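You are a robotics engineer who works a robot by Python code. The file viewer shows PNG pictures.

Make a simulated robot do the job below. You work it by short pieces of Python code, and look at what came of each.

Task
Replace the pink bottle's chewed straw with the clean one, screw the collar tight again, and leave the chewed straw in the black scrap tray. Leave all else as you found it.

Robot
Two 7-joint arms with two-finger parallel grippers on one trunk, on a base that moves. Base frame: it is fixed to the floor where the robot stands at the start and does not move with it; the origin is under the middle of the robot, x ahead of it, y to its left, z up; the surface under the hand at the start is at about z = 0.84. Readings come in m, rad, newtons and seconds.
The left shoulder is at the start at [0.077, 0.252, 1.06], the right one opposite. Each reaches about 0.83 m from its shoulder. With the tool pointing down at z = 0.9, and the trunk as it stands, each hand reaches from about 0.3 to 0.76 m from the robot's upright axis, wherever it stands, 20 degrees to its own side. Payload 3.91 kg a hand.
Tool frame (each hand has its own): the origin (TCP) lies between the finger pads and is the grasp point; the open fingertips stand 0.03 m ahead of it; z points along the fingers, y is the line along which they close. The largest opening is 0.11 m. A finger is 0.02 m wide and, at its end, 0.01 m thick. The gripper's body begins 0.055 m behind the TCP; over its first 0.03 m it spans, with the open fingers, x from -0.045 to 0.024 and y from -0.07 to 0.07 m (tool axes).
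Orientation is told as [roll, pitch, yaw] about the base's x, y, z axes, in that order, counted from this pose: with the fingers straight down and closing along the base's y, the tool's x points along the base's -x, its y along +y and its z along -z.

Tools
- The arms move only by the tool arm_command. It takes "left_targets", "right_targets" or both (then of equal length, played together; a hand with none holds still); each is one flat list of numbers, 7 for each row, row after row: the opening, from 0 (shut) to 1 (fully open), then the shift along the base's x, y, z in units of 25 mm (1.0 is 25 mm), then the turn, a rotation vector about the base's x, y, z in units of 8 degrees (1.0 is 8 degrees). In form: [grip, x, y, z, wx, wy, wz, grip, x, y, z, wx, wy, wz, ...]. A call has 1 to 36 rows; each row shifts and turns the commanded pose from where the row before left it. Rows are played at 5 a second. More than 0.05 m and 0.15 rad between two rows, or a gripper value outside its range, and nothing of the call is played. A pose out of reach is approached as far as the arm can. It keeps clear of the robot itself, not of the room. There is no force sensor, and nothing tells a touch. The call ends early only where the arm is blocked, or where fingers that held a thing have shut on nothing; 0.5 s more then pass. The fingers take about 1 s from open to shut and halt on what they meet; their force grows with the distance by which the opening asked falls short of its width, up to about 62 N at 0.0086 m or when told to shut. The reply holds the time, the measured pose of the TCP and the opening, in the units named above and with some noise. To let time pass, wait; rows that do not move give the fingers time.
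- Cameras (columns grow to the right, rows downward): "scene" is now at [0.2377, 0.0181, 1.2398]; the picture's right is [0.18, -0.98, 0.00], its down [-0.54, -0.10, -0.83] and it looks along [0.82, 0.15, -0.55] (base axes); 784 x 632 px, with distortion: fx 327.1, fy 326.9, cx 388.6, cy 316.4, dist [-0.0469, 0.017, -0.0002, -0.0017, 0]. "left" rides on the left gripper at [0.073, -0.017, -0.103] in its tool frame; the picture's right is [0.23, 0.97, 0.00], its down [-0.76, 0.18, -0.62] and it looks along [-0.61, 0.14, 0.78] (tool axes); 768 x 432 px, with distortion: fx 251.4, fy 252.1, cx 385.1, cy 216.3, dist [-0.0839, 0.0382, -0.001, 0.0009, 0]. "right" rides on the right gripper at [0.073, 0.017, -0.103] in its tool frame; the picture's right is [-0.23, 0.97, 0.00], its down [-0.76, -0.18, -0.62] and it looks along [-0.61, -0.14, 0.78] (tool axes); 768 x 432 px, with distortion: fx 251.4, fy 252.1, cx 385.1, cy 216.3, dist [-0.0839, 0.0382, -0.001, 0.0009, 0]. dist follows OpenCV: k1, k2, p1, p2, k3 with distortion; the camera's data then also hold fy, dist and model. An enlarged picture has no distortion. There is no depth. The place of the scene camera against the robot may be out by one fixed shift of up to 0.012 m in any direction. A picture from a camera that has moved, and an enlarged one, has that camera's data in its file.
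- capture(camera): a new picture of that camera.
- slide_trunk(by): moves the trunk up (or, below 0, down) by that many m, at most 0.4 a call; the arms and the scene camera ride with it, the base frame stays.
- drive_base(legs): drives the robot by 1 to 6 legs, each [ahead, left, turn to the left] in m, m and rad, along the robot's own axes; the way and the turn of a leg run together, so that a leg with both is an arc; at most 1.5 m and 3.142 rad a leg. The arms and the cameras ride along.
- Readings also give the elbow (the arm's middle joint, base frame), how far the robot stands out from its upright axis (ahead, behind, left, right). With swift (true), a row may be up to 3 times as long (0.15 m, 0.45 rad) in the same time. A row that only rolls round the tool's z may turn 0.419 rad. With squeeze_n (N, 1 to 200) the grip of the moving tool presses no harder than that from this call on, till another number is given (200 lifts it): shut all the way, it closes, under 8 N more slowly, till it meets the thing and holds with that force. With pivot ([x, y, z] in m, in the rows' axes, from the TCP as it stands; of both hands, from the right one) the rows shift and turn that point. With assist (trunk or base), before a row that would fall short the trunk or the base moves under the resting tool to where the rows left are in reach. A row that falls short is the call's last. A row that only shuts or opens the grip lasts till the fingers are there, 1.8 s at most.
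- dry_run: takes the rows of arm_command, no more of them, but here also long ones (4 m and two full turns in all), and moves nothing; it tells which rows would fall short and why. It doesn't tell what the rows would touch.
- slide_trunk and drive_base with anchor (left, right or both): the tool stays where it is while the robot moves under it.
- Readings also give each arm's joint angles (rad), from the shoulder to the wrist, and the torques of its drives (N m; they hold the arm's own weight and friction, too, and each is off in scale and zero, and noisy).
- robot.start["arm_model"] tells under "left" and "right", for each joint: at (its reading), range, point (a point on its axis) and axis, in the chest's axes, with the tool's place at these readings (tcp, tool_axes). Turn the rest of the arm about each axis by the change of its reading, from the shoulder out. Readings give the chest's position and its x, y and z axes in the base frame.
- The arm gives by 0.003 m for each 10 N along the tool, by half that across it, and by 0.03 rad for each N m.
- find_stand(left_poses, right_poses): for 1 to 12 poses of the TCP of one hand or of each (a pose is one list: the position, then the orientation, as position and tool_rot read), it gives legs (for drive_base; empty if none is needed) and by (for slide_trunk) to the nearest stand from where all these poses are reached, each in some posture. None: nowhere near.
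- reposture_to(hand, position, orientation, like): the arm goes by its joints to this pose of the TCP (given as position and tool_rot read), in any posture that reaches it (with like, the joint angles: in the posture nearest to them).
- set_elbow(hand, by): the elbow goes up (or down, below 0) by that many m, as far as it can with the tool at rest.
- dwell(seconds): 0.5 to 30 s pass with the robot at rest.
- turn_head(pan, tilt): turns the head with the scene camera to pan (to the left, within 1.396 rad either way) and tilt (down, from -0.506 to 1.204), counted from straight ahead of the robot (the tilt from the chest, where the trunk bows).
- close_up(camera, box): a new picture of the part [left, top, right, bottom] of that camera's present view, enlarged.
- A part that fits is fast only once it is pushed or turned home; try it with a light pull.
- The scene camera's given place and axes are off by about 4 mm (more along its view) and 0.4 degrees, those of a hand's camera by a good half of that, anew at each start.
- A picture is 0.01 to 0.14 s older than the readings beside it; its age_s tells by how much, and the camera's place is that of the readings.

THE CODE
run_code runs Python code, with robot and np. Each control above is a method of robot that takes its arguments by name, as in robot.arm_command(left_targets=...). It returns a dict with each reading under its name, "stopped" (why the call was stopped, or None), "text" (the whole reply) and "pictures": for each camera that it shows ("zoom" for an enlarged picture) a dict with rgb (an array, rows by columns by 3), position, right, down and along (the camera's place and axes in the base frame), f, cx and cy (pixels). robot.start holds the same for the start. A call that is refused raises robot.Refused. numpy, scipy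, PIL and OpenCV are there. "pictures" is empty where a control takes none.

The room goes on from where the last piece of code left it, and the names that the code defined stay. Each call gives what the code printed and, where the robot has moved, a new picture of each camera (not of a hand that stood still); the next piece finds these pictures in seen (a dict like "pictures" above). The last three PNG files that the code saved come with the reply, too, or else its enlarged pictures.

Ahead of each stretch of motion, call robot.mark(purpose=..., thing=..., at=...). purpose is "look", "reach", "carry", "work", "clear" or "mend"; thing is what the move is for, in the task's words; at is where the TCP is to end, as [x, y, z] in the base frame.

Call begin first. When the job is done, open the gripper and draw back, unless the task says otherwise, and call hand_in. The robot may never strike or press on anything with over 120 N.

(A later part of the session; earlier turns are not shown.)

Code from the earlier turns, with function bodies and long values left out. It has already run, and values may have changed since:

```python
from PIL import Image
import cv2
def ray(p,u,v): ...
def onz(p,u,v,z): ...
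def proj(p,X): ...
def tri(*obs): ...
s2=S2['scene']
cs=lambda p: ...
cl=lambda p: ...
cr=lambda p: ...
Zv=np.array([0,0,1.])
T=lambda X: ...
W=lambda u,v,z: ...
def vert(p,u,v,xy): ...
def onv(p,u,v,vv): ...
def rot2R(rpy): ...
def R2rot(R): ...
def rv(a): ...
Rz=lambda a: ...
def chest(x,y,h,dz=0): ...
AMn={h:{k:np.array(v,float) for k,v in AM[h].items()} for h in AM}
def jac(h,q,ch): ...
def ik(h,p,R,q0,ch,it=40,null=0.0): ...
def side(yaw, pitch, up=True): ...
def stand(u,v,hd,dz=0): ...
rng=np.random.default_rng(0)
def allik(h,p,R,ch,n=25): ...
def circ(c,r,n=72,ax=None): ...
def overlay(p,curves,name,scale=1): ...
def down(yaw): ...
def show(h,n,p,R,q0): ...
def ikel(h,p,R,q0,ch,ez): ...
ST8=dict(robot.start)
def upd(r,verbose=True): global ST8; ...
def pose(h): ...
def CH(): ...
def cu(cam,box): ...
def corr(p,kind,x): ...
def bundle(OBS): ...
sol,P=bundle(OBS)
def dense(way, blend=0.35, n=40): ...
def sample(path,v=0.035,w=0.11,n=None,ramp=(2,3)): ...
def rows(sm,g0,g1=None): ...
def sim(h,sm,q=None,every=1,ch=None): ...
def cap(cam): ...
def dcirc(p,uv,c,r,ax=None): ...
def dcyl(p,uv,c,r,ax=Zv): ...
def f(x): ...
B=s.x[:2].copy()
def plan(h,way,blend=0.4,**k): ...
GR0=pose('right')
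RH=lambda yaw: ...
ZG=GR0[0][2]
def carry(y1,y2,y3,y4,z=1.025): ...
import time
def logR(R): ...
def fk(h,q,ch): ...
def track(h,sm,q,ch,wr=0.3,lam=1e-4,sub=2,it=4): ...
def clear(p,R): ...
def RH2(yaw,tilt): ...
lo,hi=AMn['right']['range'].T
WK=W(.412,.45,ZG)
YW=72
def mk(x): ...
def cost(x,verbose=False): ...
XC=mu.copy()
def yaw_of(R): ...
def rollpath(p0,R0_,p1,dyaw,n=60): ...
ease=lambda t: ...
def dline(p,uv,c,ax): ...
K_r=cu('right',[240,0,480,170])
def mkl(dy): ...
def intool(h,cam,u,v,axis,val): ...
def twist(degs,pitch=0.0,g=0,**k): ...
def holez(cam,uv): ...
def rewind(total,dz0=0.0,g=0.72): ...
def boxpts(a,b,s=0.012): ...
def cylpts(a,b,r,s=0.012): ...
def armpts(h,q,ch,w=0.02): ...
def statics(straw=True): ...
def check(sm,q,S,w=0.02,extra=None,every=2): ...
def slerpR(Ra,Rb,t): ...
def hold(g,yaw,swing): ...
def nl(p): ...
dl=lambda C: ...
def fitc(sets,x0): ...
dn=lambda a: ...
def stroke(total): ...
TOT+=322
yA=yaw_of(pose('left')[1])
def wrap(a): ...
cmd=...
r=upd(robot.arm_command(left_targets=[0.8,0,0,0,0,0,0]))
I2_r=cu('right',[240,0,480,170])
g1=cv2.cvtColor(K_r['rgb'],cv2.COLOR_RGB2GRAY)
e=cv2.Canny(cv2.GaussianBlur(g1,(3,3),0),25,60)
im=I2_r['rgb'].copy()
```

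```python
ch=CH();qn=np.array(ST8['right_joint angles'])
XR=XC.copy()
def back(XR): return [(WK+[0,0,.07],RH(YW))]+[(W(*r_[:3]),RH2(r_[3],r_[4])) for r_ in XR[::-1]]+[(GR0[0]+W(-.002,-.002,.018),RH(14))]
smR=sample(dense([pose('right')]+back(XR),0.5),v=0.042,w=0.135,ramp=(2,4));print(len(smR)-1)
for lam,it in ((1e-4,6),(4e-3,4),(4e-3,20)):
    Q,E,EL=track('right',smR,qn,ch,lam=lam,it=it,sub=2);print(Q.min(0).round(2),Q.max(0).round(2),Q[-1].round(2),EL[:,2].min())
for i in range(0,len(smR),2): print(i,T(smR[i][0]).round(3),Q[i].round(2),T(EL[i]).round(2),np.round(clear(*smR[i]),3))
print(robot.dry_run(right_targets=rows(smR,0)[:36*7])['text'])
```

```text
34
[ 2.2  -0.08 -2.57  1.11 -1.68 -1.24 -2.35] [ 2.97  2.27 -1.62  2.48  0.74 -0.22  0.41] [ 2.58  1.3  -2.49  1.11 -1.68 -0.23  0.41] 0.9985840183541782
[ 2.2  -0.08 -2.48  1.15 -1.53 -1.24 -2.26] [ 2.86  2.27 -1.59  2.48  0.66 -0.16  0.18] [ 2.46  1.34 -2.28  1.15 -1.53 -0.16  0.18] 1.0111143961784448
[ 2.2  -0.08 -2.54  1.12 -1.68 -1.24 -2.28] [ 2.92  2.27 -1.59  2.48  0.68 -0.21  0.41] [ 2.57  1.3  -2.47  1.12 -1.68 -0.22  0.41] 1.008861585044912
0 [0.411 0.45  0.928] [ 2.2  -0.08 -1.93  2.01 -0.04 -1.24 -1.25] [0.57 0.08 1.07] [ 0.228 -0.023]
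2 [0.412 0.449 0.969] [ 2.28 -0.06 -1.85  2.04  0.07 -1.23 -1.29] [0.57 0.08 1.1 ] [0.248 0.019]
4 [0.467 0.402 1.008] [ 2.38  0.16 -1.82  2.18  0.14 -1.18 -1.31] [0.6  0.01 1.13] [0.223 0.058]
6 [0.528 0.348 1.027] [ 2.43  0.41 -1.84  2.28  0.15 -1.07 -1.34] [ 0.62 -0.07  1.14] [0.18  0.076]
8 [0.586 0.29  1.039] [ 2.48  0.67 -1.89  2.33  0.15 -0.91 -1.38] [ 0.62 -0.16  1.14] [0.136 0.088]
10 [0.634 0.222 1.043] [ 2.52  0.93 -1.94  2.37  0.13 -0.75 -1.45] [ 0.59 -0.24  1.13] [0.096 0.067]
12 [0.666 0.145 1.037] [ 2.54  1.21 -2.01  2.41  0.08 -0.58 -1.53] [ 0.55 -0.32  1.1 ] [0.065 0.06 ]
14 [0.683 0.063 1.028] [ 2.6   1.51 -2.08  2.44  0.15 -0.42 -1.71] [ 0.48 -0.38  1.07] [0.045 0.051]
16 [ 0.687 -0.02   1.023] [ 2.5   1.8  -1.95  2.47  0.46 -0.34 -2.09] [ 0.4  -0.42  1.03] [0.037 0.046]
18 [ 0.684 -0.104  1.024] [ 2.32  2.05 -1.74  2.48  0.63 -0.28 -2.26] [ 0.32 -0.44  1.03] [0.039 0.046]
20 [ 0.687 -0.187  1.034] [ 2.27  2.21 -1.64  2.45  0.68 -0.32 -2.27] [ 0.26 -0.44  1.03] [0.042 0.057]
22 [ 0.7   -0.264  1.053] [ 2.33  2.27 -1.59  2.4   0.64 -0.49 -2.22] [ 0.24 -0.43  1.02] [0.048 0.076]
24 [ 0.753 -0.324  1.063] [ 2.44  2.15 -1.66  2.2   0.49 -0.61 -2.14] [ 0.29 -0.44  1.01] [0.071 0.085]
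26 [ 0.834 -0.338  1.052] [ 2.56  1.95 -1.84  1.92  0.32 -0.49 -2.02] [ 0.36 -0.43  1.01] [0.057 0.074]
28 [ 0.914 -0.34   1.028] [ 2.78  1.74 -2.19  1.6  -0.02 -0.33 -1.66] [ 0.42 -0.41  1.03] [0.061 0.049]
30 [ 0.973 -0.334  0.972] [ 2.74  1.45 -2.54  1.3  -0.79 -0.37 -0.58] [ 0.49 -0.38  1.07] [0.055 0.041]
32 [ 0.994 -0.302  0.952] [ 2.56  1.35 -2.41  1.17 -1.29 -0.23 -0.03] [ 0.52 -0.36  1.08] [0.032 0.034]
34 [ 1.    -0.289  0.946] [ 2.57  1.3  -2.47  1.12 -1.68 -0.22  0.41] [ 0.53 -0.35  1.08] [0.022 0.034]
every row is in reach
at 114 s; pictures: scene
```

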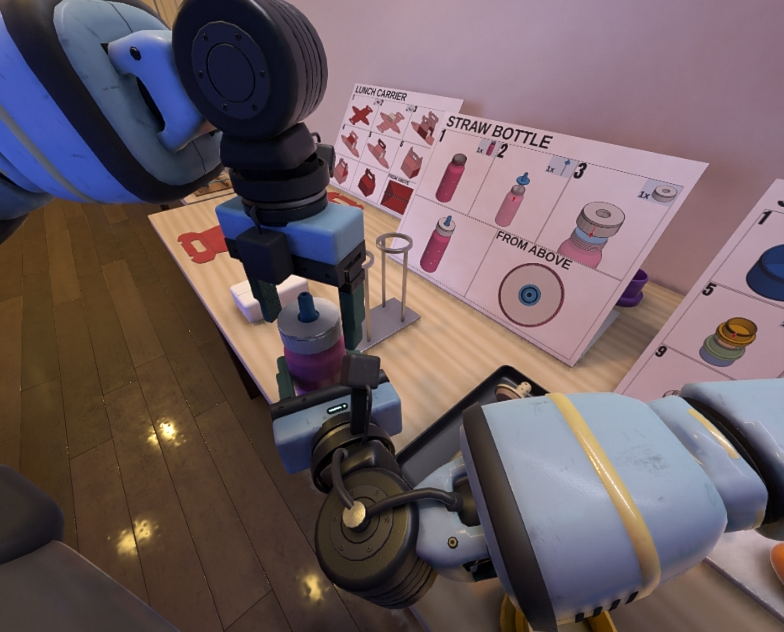

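```python
P0=pose('right')
def cost2(x):
    sm=sample(dense([P0]+back(x),0.5,n=5),v=0.042,w=0.135,ramp=(2,4));c=0
    cl_=np.array([clear(*a) for a in sm])
    need=np.minimum(0.037,0.02+0.004*np.arange(len(sm))[::-1])
    c+=5e4*(np.maximum(0,need-cl_[:,0])**2).sum()+3e4*(np.maximum(0,0.034-cl_[3:,1])**2).sum()
    for lam,it in ((1e-4,4),(2e-3,6)):
        Q,E,EL=track('right',sm,qn,ch,lam=lam,it=it,sub=1)
        m=np.minimum(Q-lo,hi-Q);c+=20*(np.maximum(0,[.3,.15,.3,.08,.6,.2,.5]-m)**2).sum()
        c+=1.0*(np.diff(Q,axis=0)**2).sum()+1e3*(np.maximum(0,1.04-EL[:,2])**2).sum()+20*(np.maximum(0,Q[:,5]+0.16)**2).sum()
    return c+0.004*(x[:,4]**2).sum()+0.05*len(sm)+3*max(0,len(sm)-37)
lo,hi=AMn['right']['range'].T
t0=time.time();mu=XC.copy();sd=np.tile([.008,.008,.008,3,2],(6,1)).astype(float);print(cost2(mu))
while time.time()-t0<30:
    X=mu+sd*rng.standard_normal((32,6,5));C=np.array([cost2(x) for x in X]);i=C.argsort()[:7]
    sd=0.8*sd+0.2*np.sqrt(((X[i]-mu)**2).mean(0));mu=X[i].mean(0)
XR=mu.copy();print(cost2(XR),XR.round(3))
smR=sample(dense([pose('right')]+back(XR),0.5),v=0.042,w=0.135,ramp=(2,4));print(len(smR)-1)
for lam,it in ((1e-4,6),(4e-3,4),(4e-3,20)):
    Q,E,EL=track('right',smR,qn,ch,lam=lam,it=it,sub=2);print(Q.min(0).round(2),Q.max(0).round(2),Q[-1].round(2),EL[:,2].min())
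for i in range(0,len(smR),2): print(i,T(smR[i][0]).round(3),Q[i].round(2),T(EL[i]).round(2),np.round(clear(*smR[i]),3))
print(robot.dry_run(right_targets=rows(smR,0)[:36*7])['text'])
```

```text
48.97691837440889
7.6776295235883065 [[ 0.964 -0.337  0.979  3.092 11.558]
 [ 0.891 -0.339  1.044 -3.362 11.531]
 [ 0.701 -0.335  1.057 -0.13   0.514]
 [ 0.68  -0.149  1.019 34.945  2.946]
 [ 0.682  0.05   1.018 60.676  8.927]
 [ 0.647  0.283  1.04  66.035 -1.111]]
34
[ 1.98 -0.08 -2.13  1.11 -1.89 -1.24 -1.81] [ 2.47  2.3  -1.45  2.47  0.32 -0.13  0.51] [ 2.35  1.35 -2.13  1.11 -1.89 -0.15  0.51] 1.0402900653366098
[ 1.94 -0.08 -1.98  1.17 -1.28 -1.24 -1.73] [ 2.47  2.3  -1.43  2.47  0.25 -0.04 -0.23] [ 2.01  1.39 -1.67  1.17 -1.28 -0.04 -0.23] 1.0404708304265657
[ 1.95 -0.08 -1.98  1.13 -1.88 -1.24 -1.75] [ 2.47  2.3  -1.44  2.47  0.26 -0.09  0.45] [ 2.23  1.36 -1.98  1.13 -1.88 -0.11  0.45] 1.0420847764819638
0 [0.411 0.45  0.928] [ 2.2  -0.08 -1.93  2.01 -0.04 -1.24 -1.25] [0.57 0.08 1.07] [ 0.228 -0.023]
2 [0.412 0.45  0.969] [ 2.28 -0.06 -1.85  2.04  0.07 -1.23 -1.29] [0.57 0.08 1.1 ] [0.248 0.019]
4 [0.471 0.408 1.006] [ 2.37  0.16 -1.83  2.16  0.14 -1.14 -1.32] [0.6  0.01 1.13] [0.218 0.055]
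6 [0.537 0.361 1.02 ] [ 2.42  0.4  -1.85  2.22  0.14 -0.98 -1.35] [ 0.62 -0.07  1.14] [0.169 0.07 ]
8 [0.598 0.306 1.029] [ 2.46  0.64 -1.9   2.25  0.12 -0.81 -1.38] [ 0.62 -0.15  1.14] [0.122 0.079]
10 [0.643 0.238 1.033] [ 2.47  0.9  -1.94  2.3   0.06 -0.65 -1.42] [ 0.6  -0.23  1.12] [0.084 0.082]
12 [0.666 0.159 1.028] [ 2.45  1.19 -1.96  2.36 -0.07 -0.49 -1.44] [ 0.56 -0.31  1.09] [0.061 0.05 ]
14 [0.675 0.077 1.022] [ 2.43  1.49 -1.98  2.42 -0.16 -0.33 -1.46] [ 0.49 -0.38  1.06] [0.048 0.043]
16 [ 0.681 -0.005  1.019] [ 2.35  1.77 -1.88  2.45 -0.01 -0.21 -1.66] [ 0.41 -0.42  1.04] [0.04 0.04]
18 [ 0.681 -0.088  1.019] [ 2.14  2.   -1.67  2.47  0.12 -0.17 -1.75] [ 0.33 -0.44  1.06] [0.038 0.041]
20 [ 0.685 -0.17   1.026] [ 2.03  2.19 -1.55  2.45  0.18 -0.19 -1.75] [ 0.27 -0.44  1.08] [0.04  0.049]
22 [ 0.692 -0.251  1.04 ] [ 1.97  2.3  -1.47  2.4   0.25 -0.27 -1.72] [ 0.23 -0.43  1.1 ] [0.041 0.063]
24 [ 0.733 -0.32   1.052] [ 1.97  2.23 -1.44  2.25  0.25 -0.43 -1.7 ] [ 0.26 -0.44  1.09] [0.069 0.075]
26 [ 0.812 -0.337  1.049] [ 2.09  1.99 -1.54  2.01  0.09 -0.5  -1.63] [ 0.33 -0.44  1.06] [0.055 0.071]
28 [ 0.892 -0.339  1.032] [ 2.23  1.76 -1.74  1.71 -0.21 -0.44 -1.38] [ 0.41 -0.42  1.05] [0.054 0.053]
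30 [ 0.958 -0.332  0.984] [ 2.25  1.55 -1.92  1.37 -0.8  -0.31 -0.71] [ 0.47 -0.39  1.05] [0.055 0.05 ]
32 [ 0.99  -0.303  0.956] [ 2.14  1.42 -1.84  1.2  -1.3  -0.14 -0.18] [ 0.51 -0.37  1.05] [0.033 0.036]
34 [ 1.    -0.289  0.946] [ 2.23  1.36 -1.98  1.13 -1.88 -0.11  0.45] [ 0.52 -0.35  1.06] [0.022 0.034]
every row is in reach
at 114 s; pictures: scene
```

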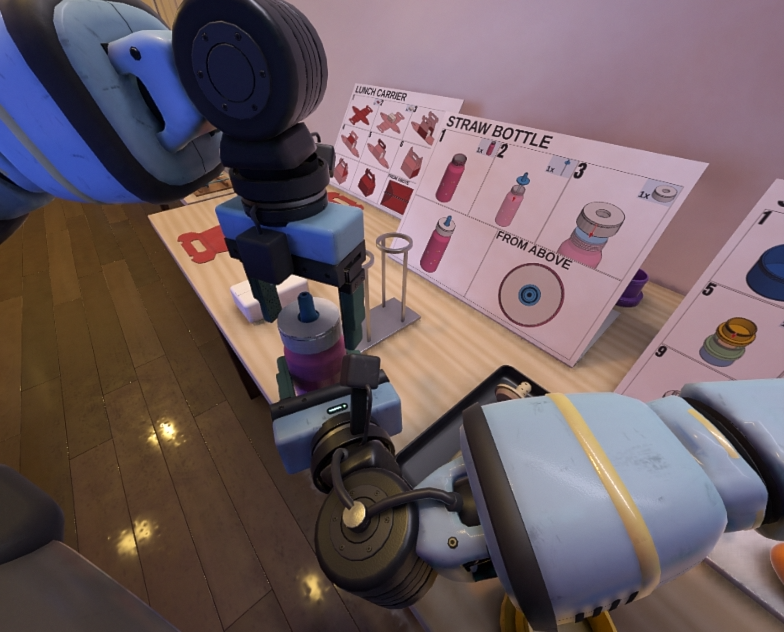

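```python
p,R=pose('left');PE=W(.405,.50,1.16)
sm=plan('left',[(p+Zv*.10,R),(PE,R)],.4,v=0.036,ramp=(2,2))
robot.mark(purpose='clear',thing='collar',at=list(map(float,PE)))
r=upd(robot.arm_command(left_targets=rows(sm,0.8,1.0)))
assert r['stopped'] is None and pose('left')[0][2]>1.15
smR=sample(dense([pose('right')]+back(XR),0.5),v=0.042,w=0.135,ramp=(2,5),n=36)
robot.mark(purpose='carry',thing='pink bottle',at=list(map(float,GR0[0])))
r=upd(robot.arm_command(right_targets=rows(smR,0)))
print('err',pose('right')[0]-smR[-1][0],logR(pose('right')[1]@smR[-1][1].T))
J2_r=cu('right',[240,0,480,170])
```

```text
t 115.5 stopped: None
  >> left joints allow a turn about the tool's z of: [0.873, -5.061]
  left T [0.4034 0.5005 1.1597] rot [ 0.005 -0.003 -2.448] w 0.1098 elbow [0.168 0.639 1.203]
     q [ 2.745  0.822 -1.47   1.738  2.121 -2.011 -2.072] tq [13.1  -2.64  6.01 -2.91 -0.1   0.14  0.13]
  right T [0.4107 0.4506 0.9278] rot [ 0.014  1.405 -1.621] w 0.0649 elbow [0.571 0.084 1.07 ]
     q [ 2.199 -0.08  -1.934  2.009 -0.044 -1.241 -1.248] tq [12.91  0.51  5.69  0.44 -0.04  0.08 -0.03]
  base [0.096, 0.1141, 0.686] chest [0.1398, 0.1535, 1.0711] head [0.419, 0.719]
t 123.2 stopped: None
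  >> right joints allow a turn about the tool's z of: [2.618, -4.189]
  left T [0.4047 0.4999 1.1604] rot [ 0.005 -0.003 -2.448] w 0.1098 elbow [0.169 0.638 1.201]
     q [ 2.735  0.82  -1.457  1.738  2.114 -2.016 -2.066] tq [13.4  -2.86  6.26 -3.04  0.01  0.06  0.1 ]
  right T [ 1.0026 -0.2894  0.9444] rot [ 0.021  1.398 -2.636] w 0.0649 elbow [ 0.52  -0.349  1.062]
     q [ 2.304  1.347 -2.089  1.105 -1.922 -0.145  0.527] tq [13.06 -3.4   7.42 -1.08  0.17 -1.11 -0.02]
  base [0.096, 0.1141, 0.686] chest [0.1402, 0.1536, 1.0708] head [0.419, 0.719]
err [ 0.0023 -0.0002 -0.0018] [-0.0003 -0.0002 -0.001 ]
at 123 s; pictures: scene, right, left, 203_zoom.png
```

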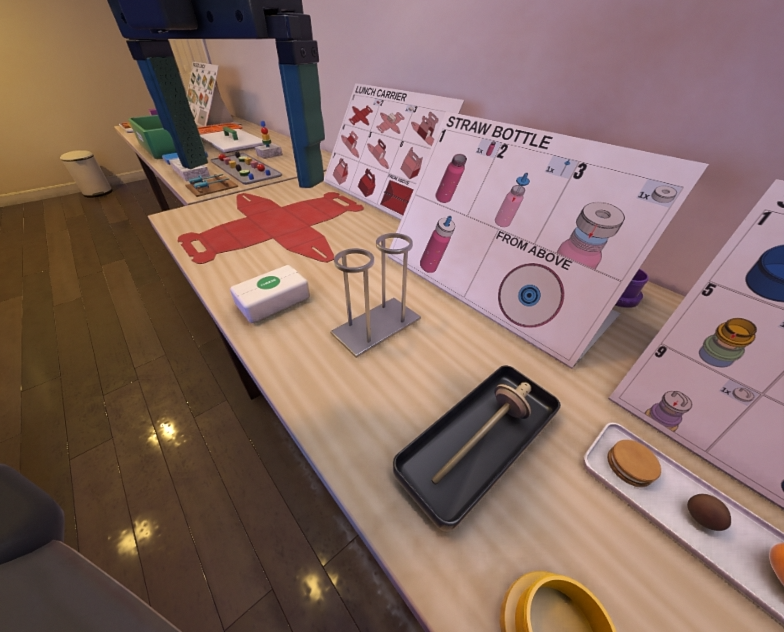

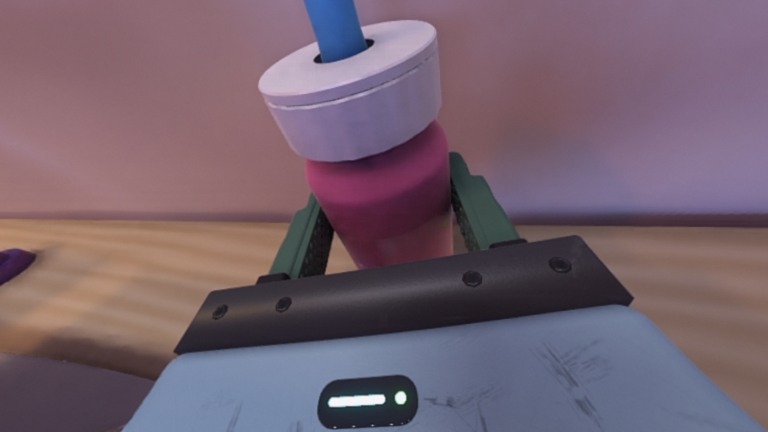

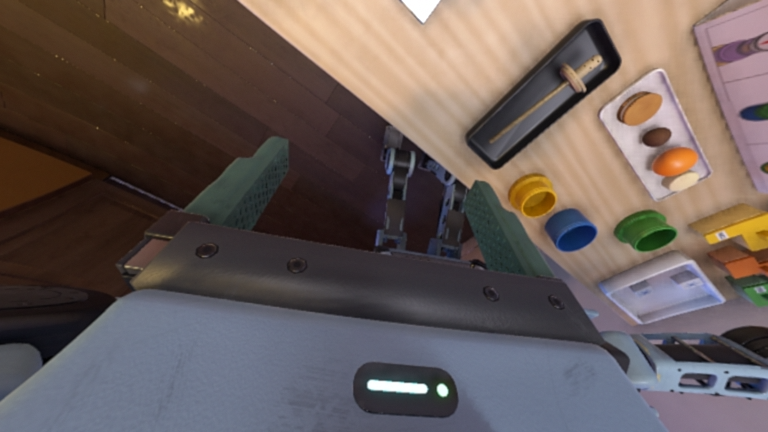

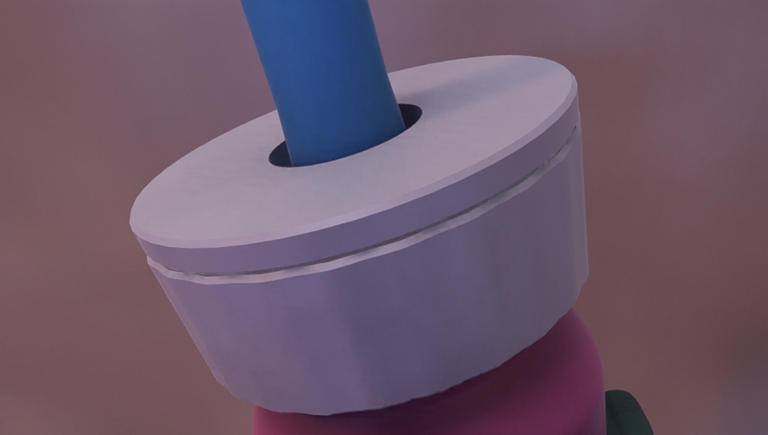

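```python
p,R=pose('right')
sm=plan('right',[(np.r_[p[:2],ZG-0.0007],R)],v=0.007,ramp=(1,2))
r=upd(robot.arm_command(right_targets=rows(sm,0)))
p,R=pose('right')
if r['stopped'] is None and p[2]<ZG+0.0015:
    END=W(.80,-.345,.99)
    robot.mark(purpose='clear',thing='pink bottle',at=list(map(float,END)))
    r=upd(robot.arm_command(right_targets=[1,0,0,0,0,0,0]),False)
    smX=plan('right',[(p-0.09*R[:,2],R),(END,RH2(7,2))],.4,v=0.03,ramp=(3,3))
    for lam,it in ((1e-4,6),(3e-3,12)):
        Q,E,EL=track('right',smX,ST8['right_joint angles'],CH(),lam=lam,it=it,sub=2);print(Q.min(0).round(2),Q.max(0).round(2),Q[-1].round(2),EL[:,2].min())
    print(robot.dry_run(right_targets=rows(smX,1))['text'])
```

```text
t 124.6 stopped: None
  >> right joints allow a turn about the tool's z of: [2.618, -4.189]
  left T [0.4046 0.5    1.1603] rot [ 0.005 -0.003 -2.448] w 0.1098 elbow [0.169 0.638 1.201]
     q [ 2.735  0.82  -1.457  1.738  2.114 -2.016 -2.066] tq [13.54 -2.77  6.23 -3.12  0.01  0.04  0.09]
  right T [ 1.0009 -0.2904  0.929 ] rot [ 0.011  1.398 -2.644] w 0.0649 elbow [ 0.521 -0.348  1.054]
     q [ 2.22   1.34  -2.04   1.094 -1.834 -0.178  0.445] tq [13.26 -0.67  7.1  -1.66  0.01 -0.99  0.  ]
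  base [0.096, 0.1141, 0.686] chest [0.1401, 0.1537, 1.0709] head [0.419, 0.719]
[ 1.79  1.34 -2.05  1.09 -1.84 -0.27 -0.93] [ 2.22  2.03 -1.51  1.94 -0.54 -0.09  0.45] [ 1.79  2.03 -1.51  1.94 -0.54 -0.27 -0.93] 1.051894295800374
[ 1.71  1.34 -2.05  1.09 -1.84 -0.29 -0.82] [ 2.22  2.04 -1.47  1.94 -0.63 -0.09  0.45] [ 1.71  2.04 -1.47  1.94 -0.63 -0.29 -0.82] 1.0518156901926892
every row is in reach
at 125 s; pictures: scene, right
```

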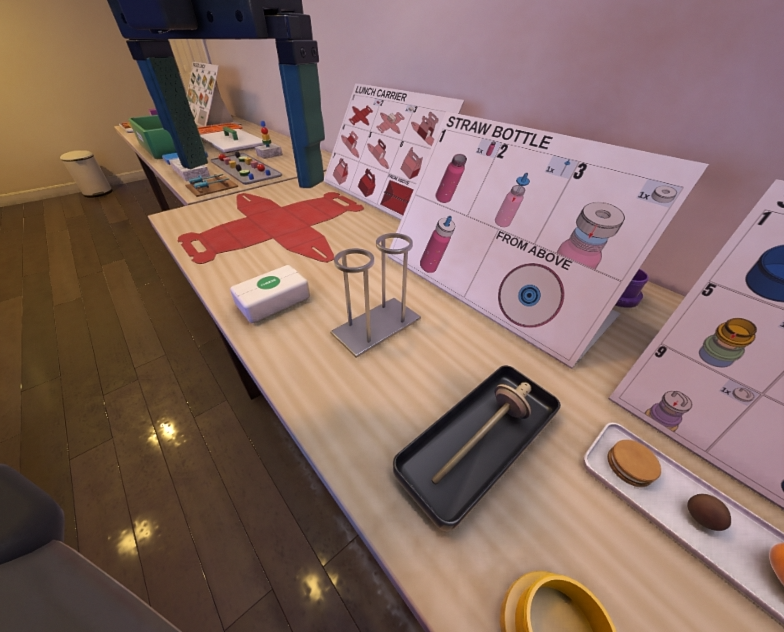

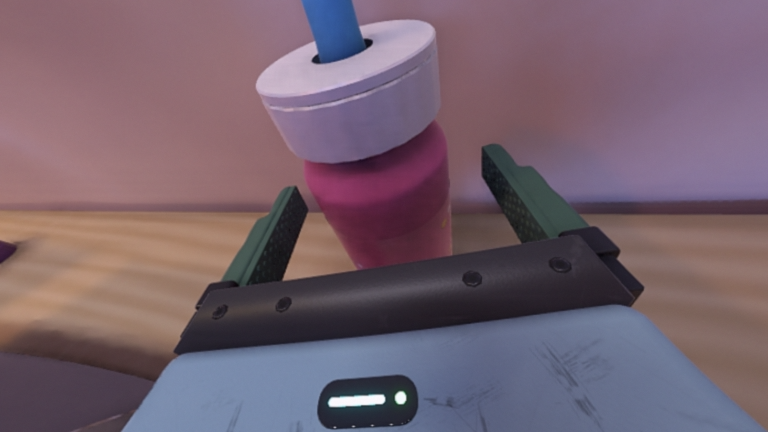

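```python
r=upd(robot.arm_command(right_targets=rows(smX,1)))
fr=cap('right');uv=proj(cr(fr),[[*B,.84],[*B,1.026]]);print(uv)
z=cu('right',[uv[:,0].mean()-90,max(0,uv[1,1]-15),uv[:,0].mean()+90,uv[0,1]+90]);Image.fromarray(z['rgb']).save('o1.png')
z=cu('scene',[380,350,580,535]);Image.fromarray(z['rgb']).save('o2.png')
z=cl(cu('left',[470,100,768,335]))
overlay(z,[circ(W(.4291,.0059,.9056),.042),circ(W(.4253,.141,.9006),.036),circ(onz(cs(s2),514,362,.90),.036)]+[circ(P[k],.006) for k in ('choc','orange','cookie','ice_near','ice_far')],'o3.png')
```

```text
t 128.2 stopped: None
  >> right joints allow a turn about the tool's z of: [5.934, -3.491]
  left T [0.4045 0.5    1.1604] rot [ 0.005 -0.003 -2.448] w 0.1098 elbow [0.171 0.643 1.205]
     q [ 2.737  0.819 -1.457  1.737  2.115 -2.018 -2.066] tq [13.31 -2.63  6.23 -3.02 -0.01  0.04  0.1 ]
  right T [ 0.7985 -0.3459  0.9893] rot [ 0.005  1.425 -2.773] w 0.1098 elbow [ 0.325 -0.433  1.108]
     q [ 1.745  2.044 -1.487  1.939 -0.572 -0.267 -0.88 ] tq [ 2.1   6.51  7.97 -1.01 -0.24 -0.41  0.01]
  base [0.096, 0.1141, 0.686] chest [0.1406, 0.155, 1.0701] head [0.419, 0.719]
[[382.2279 178.8436]
 [341.678   44.4547]]
at 128 s; pictures: scene, right, o1.png, o2.png, o3.png
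```

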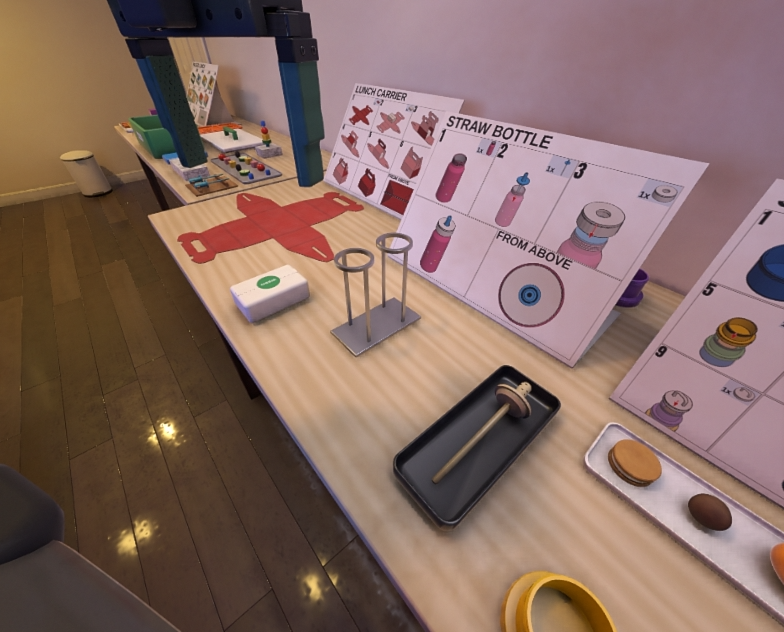

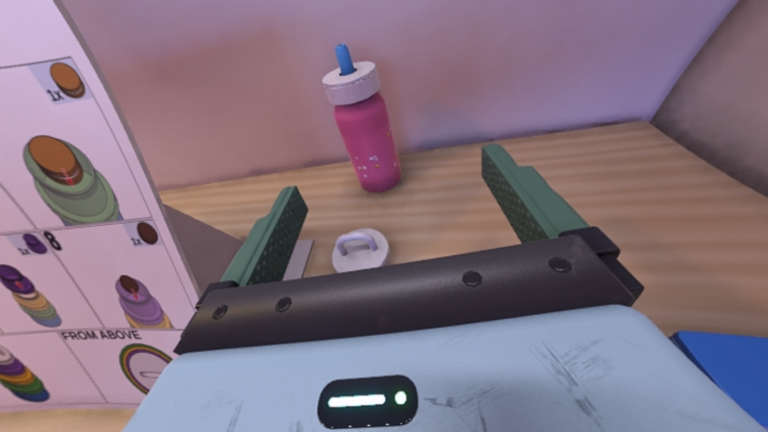

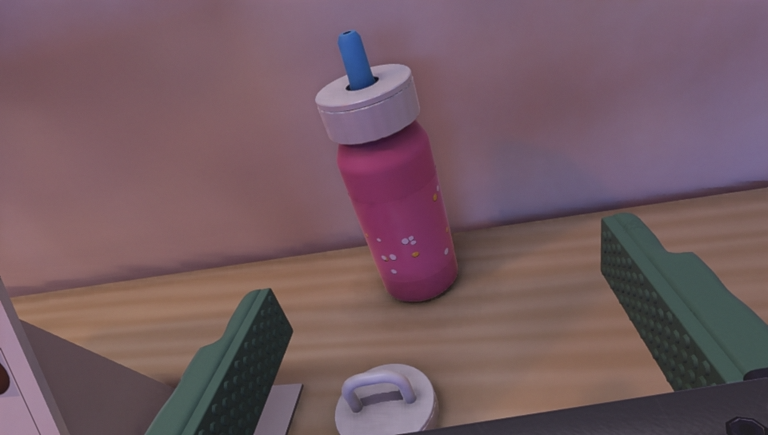

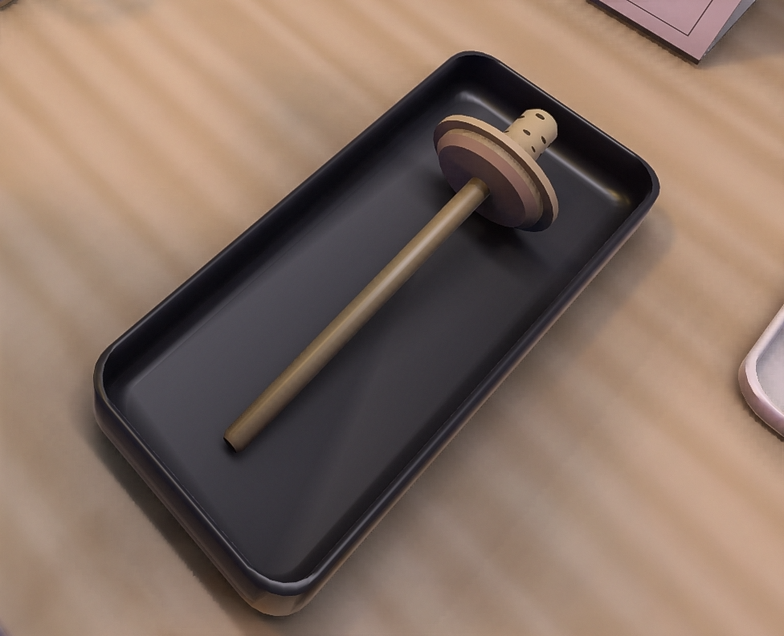

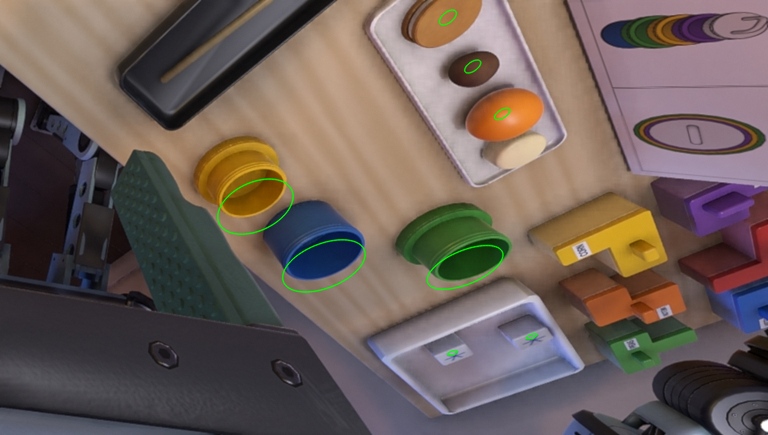

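Request:
hand_in()

```text
Handed in.
```

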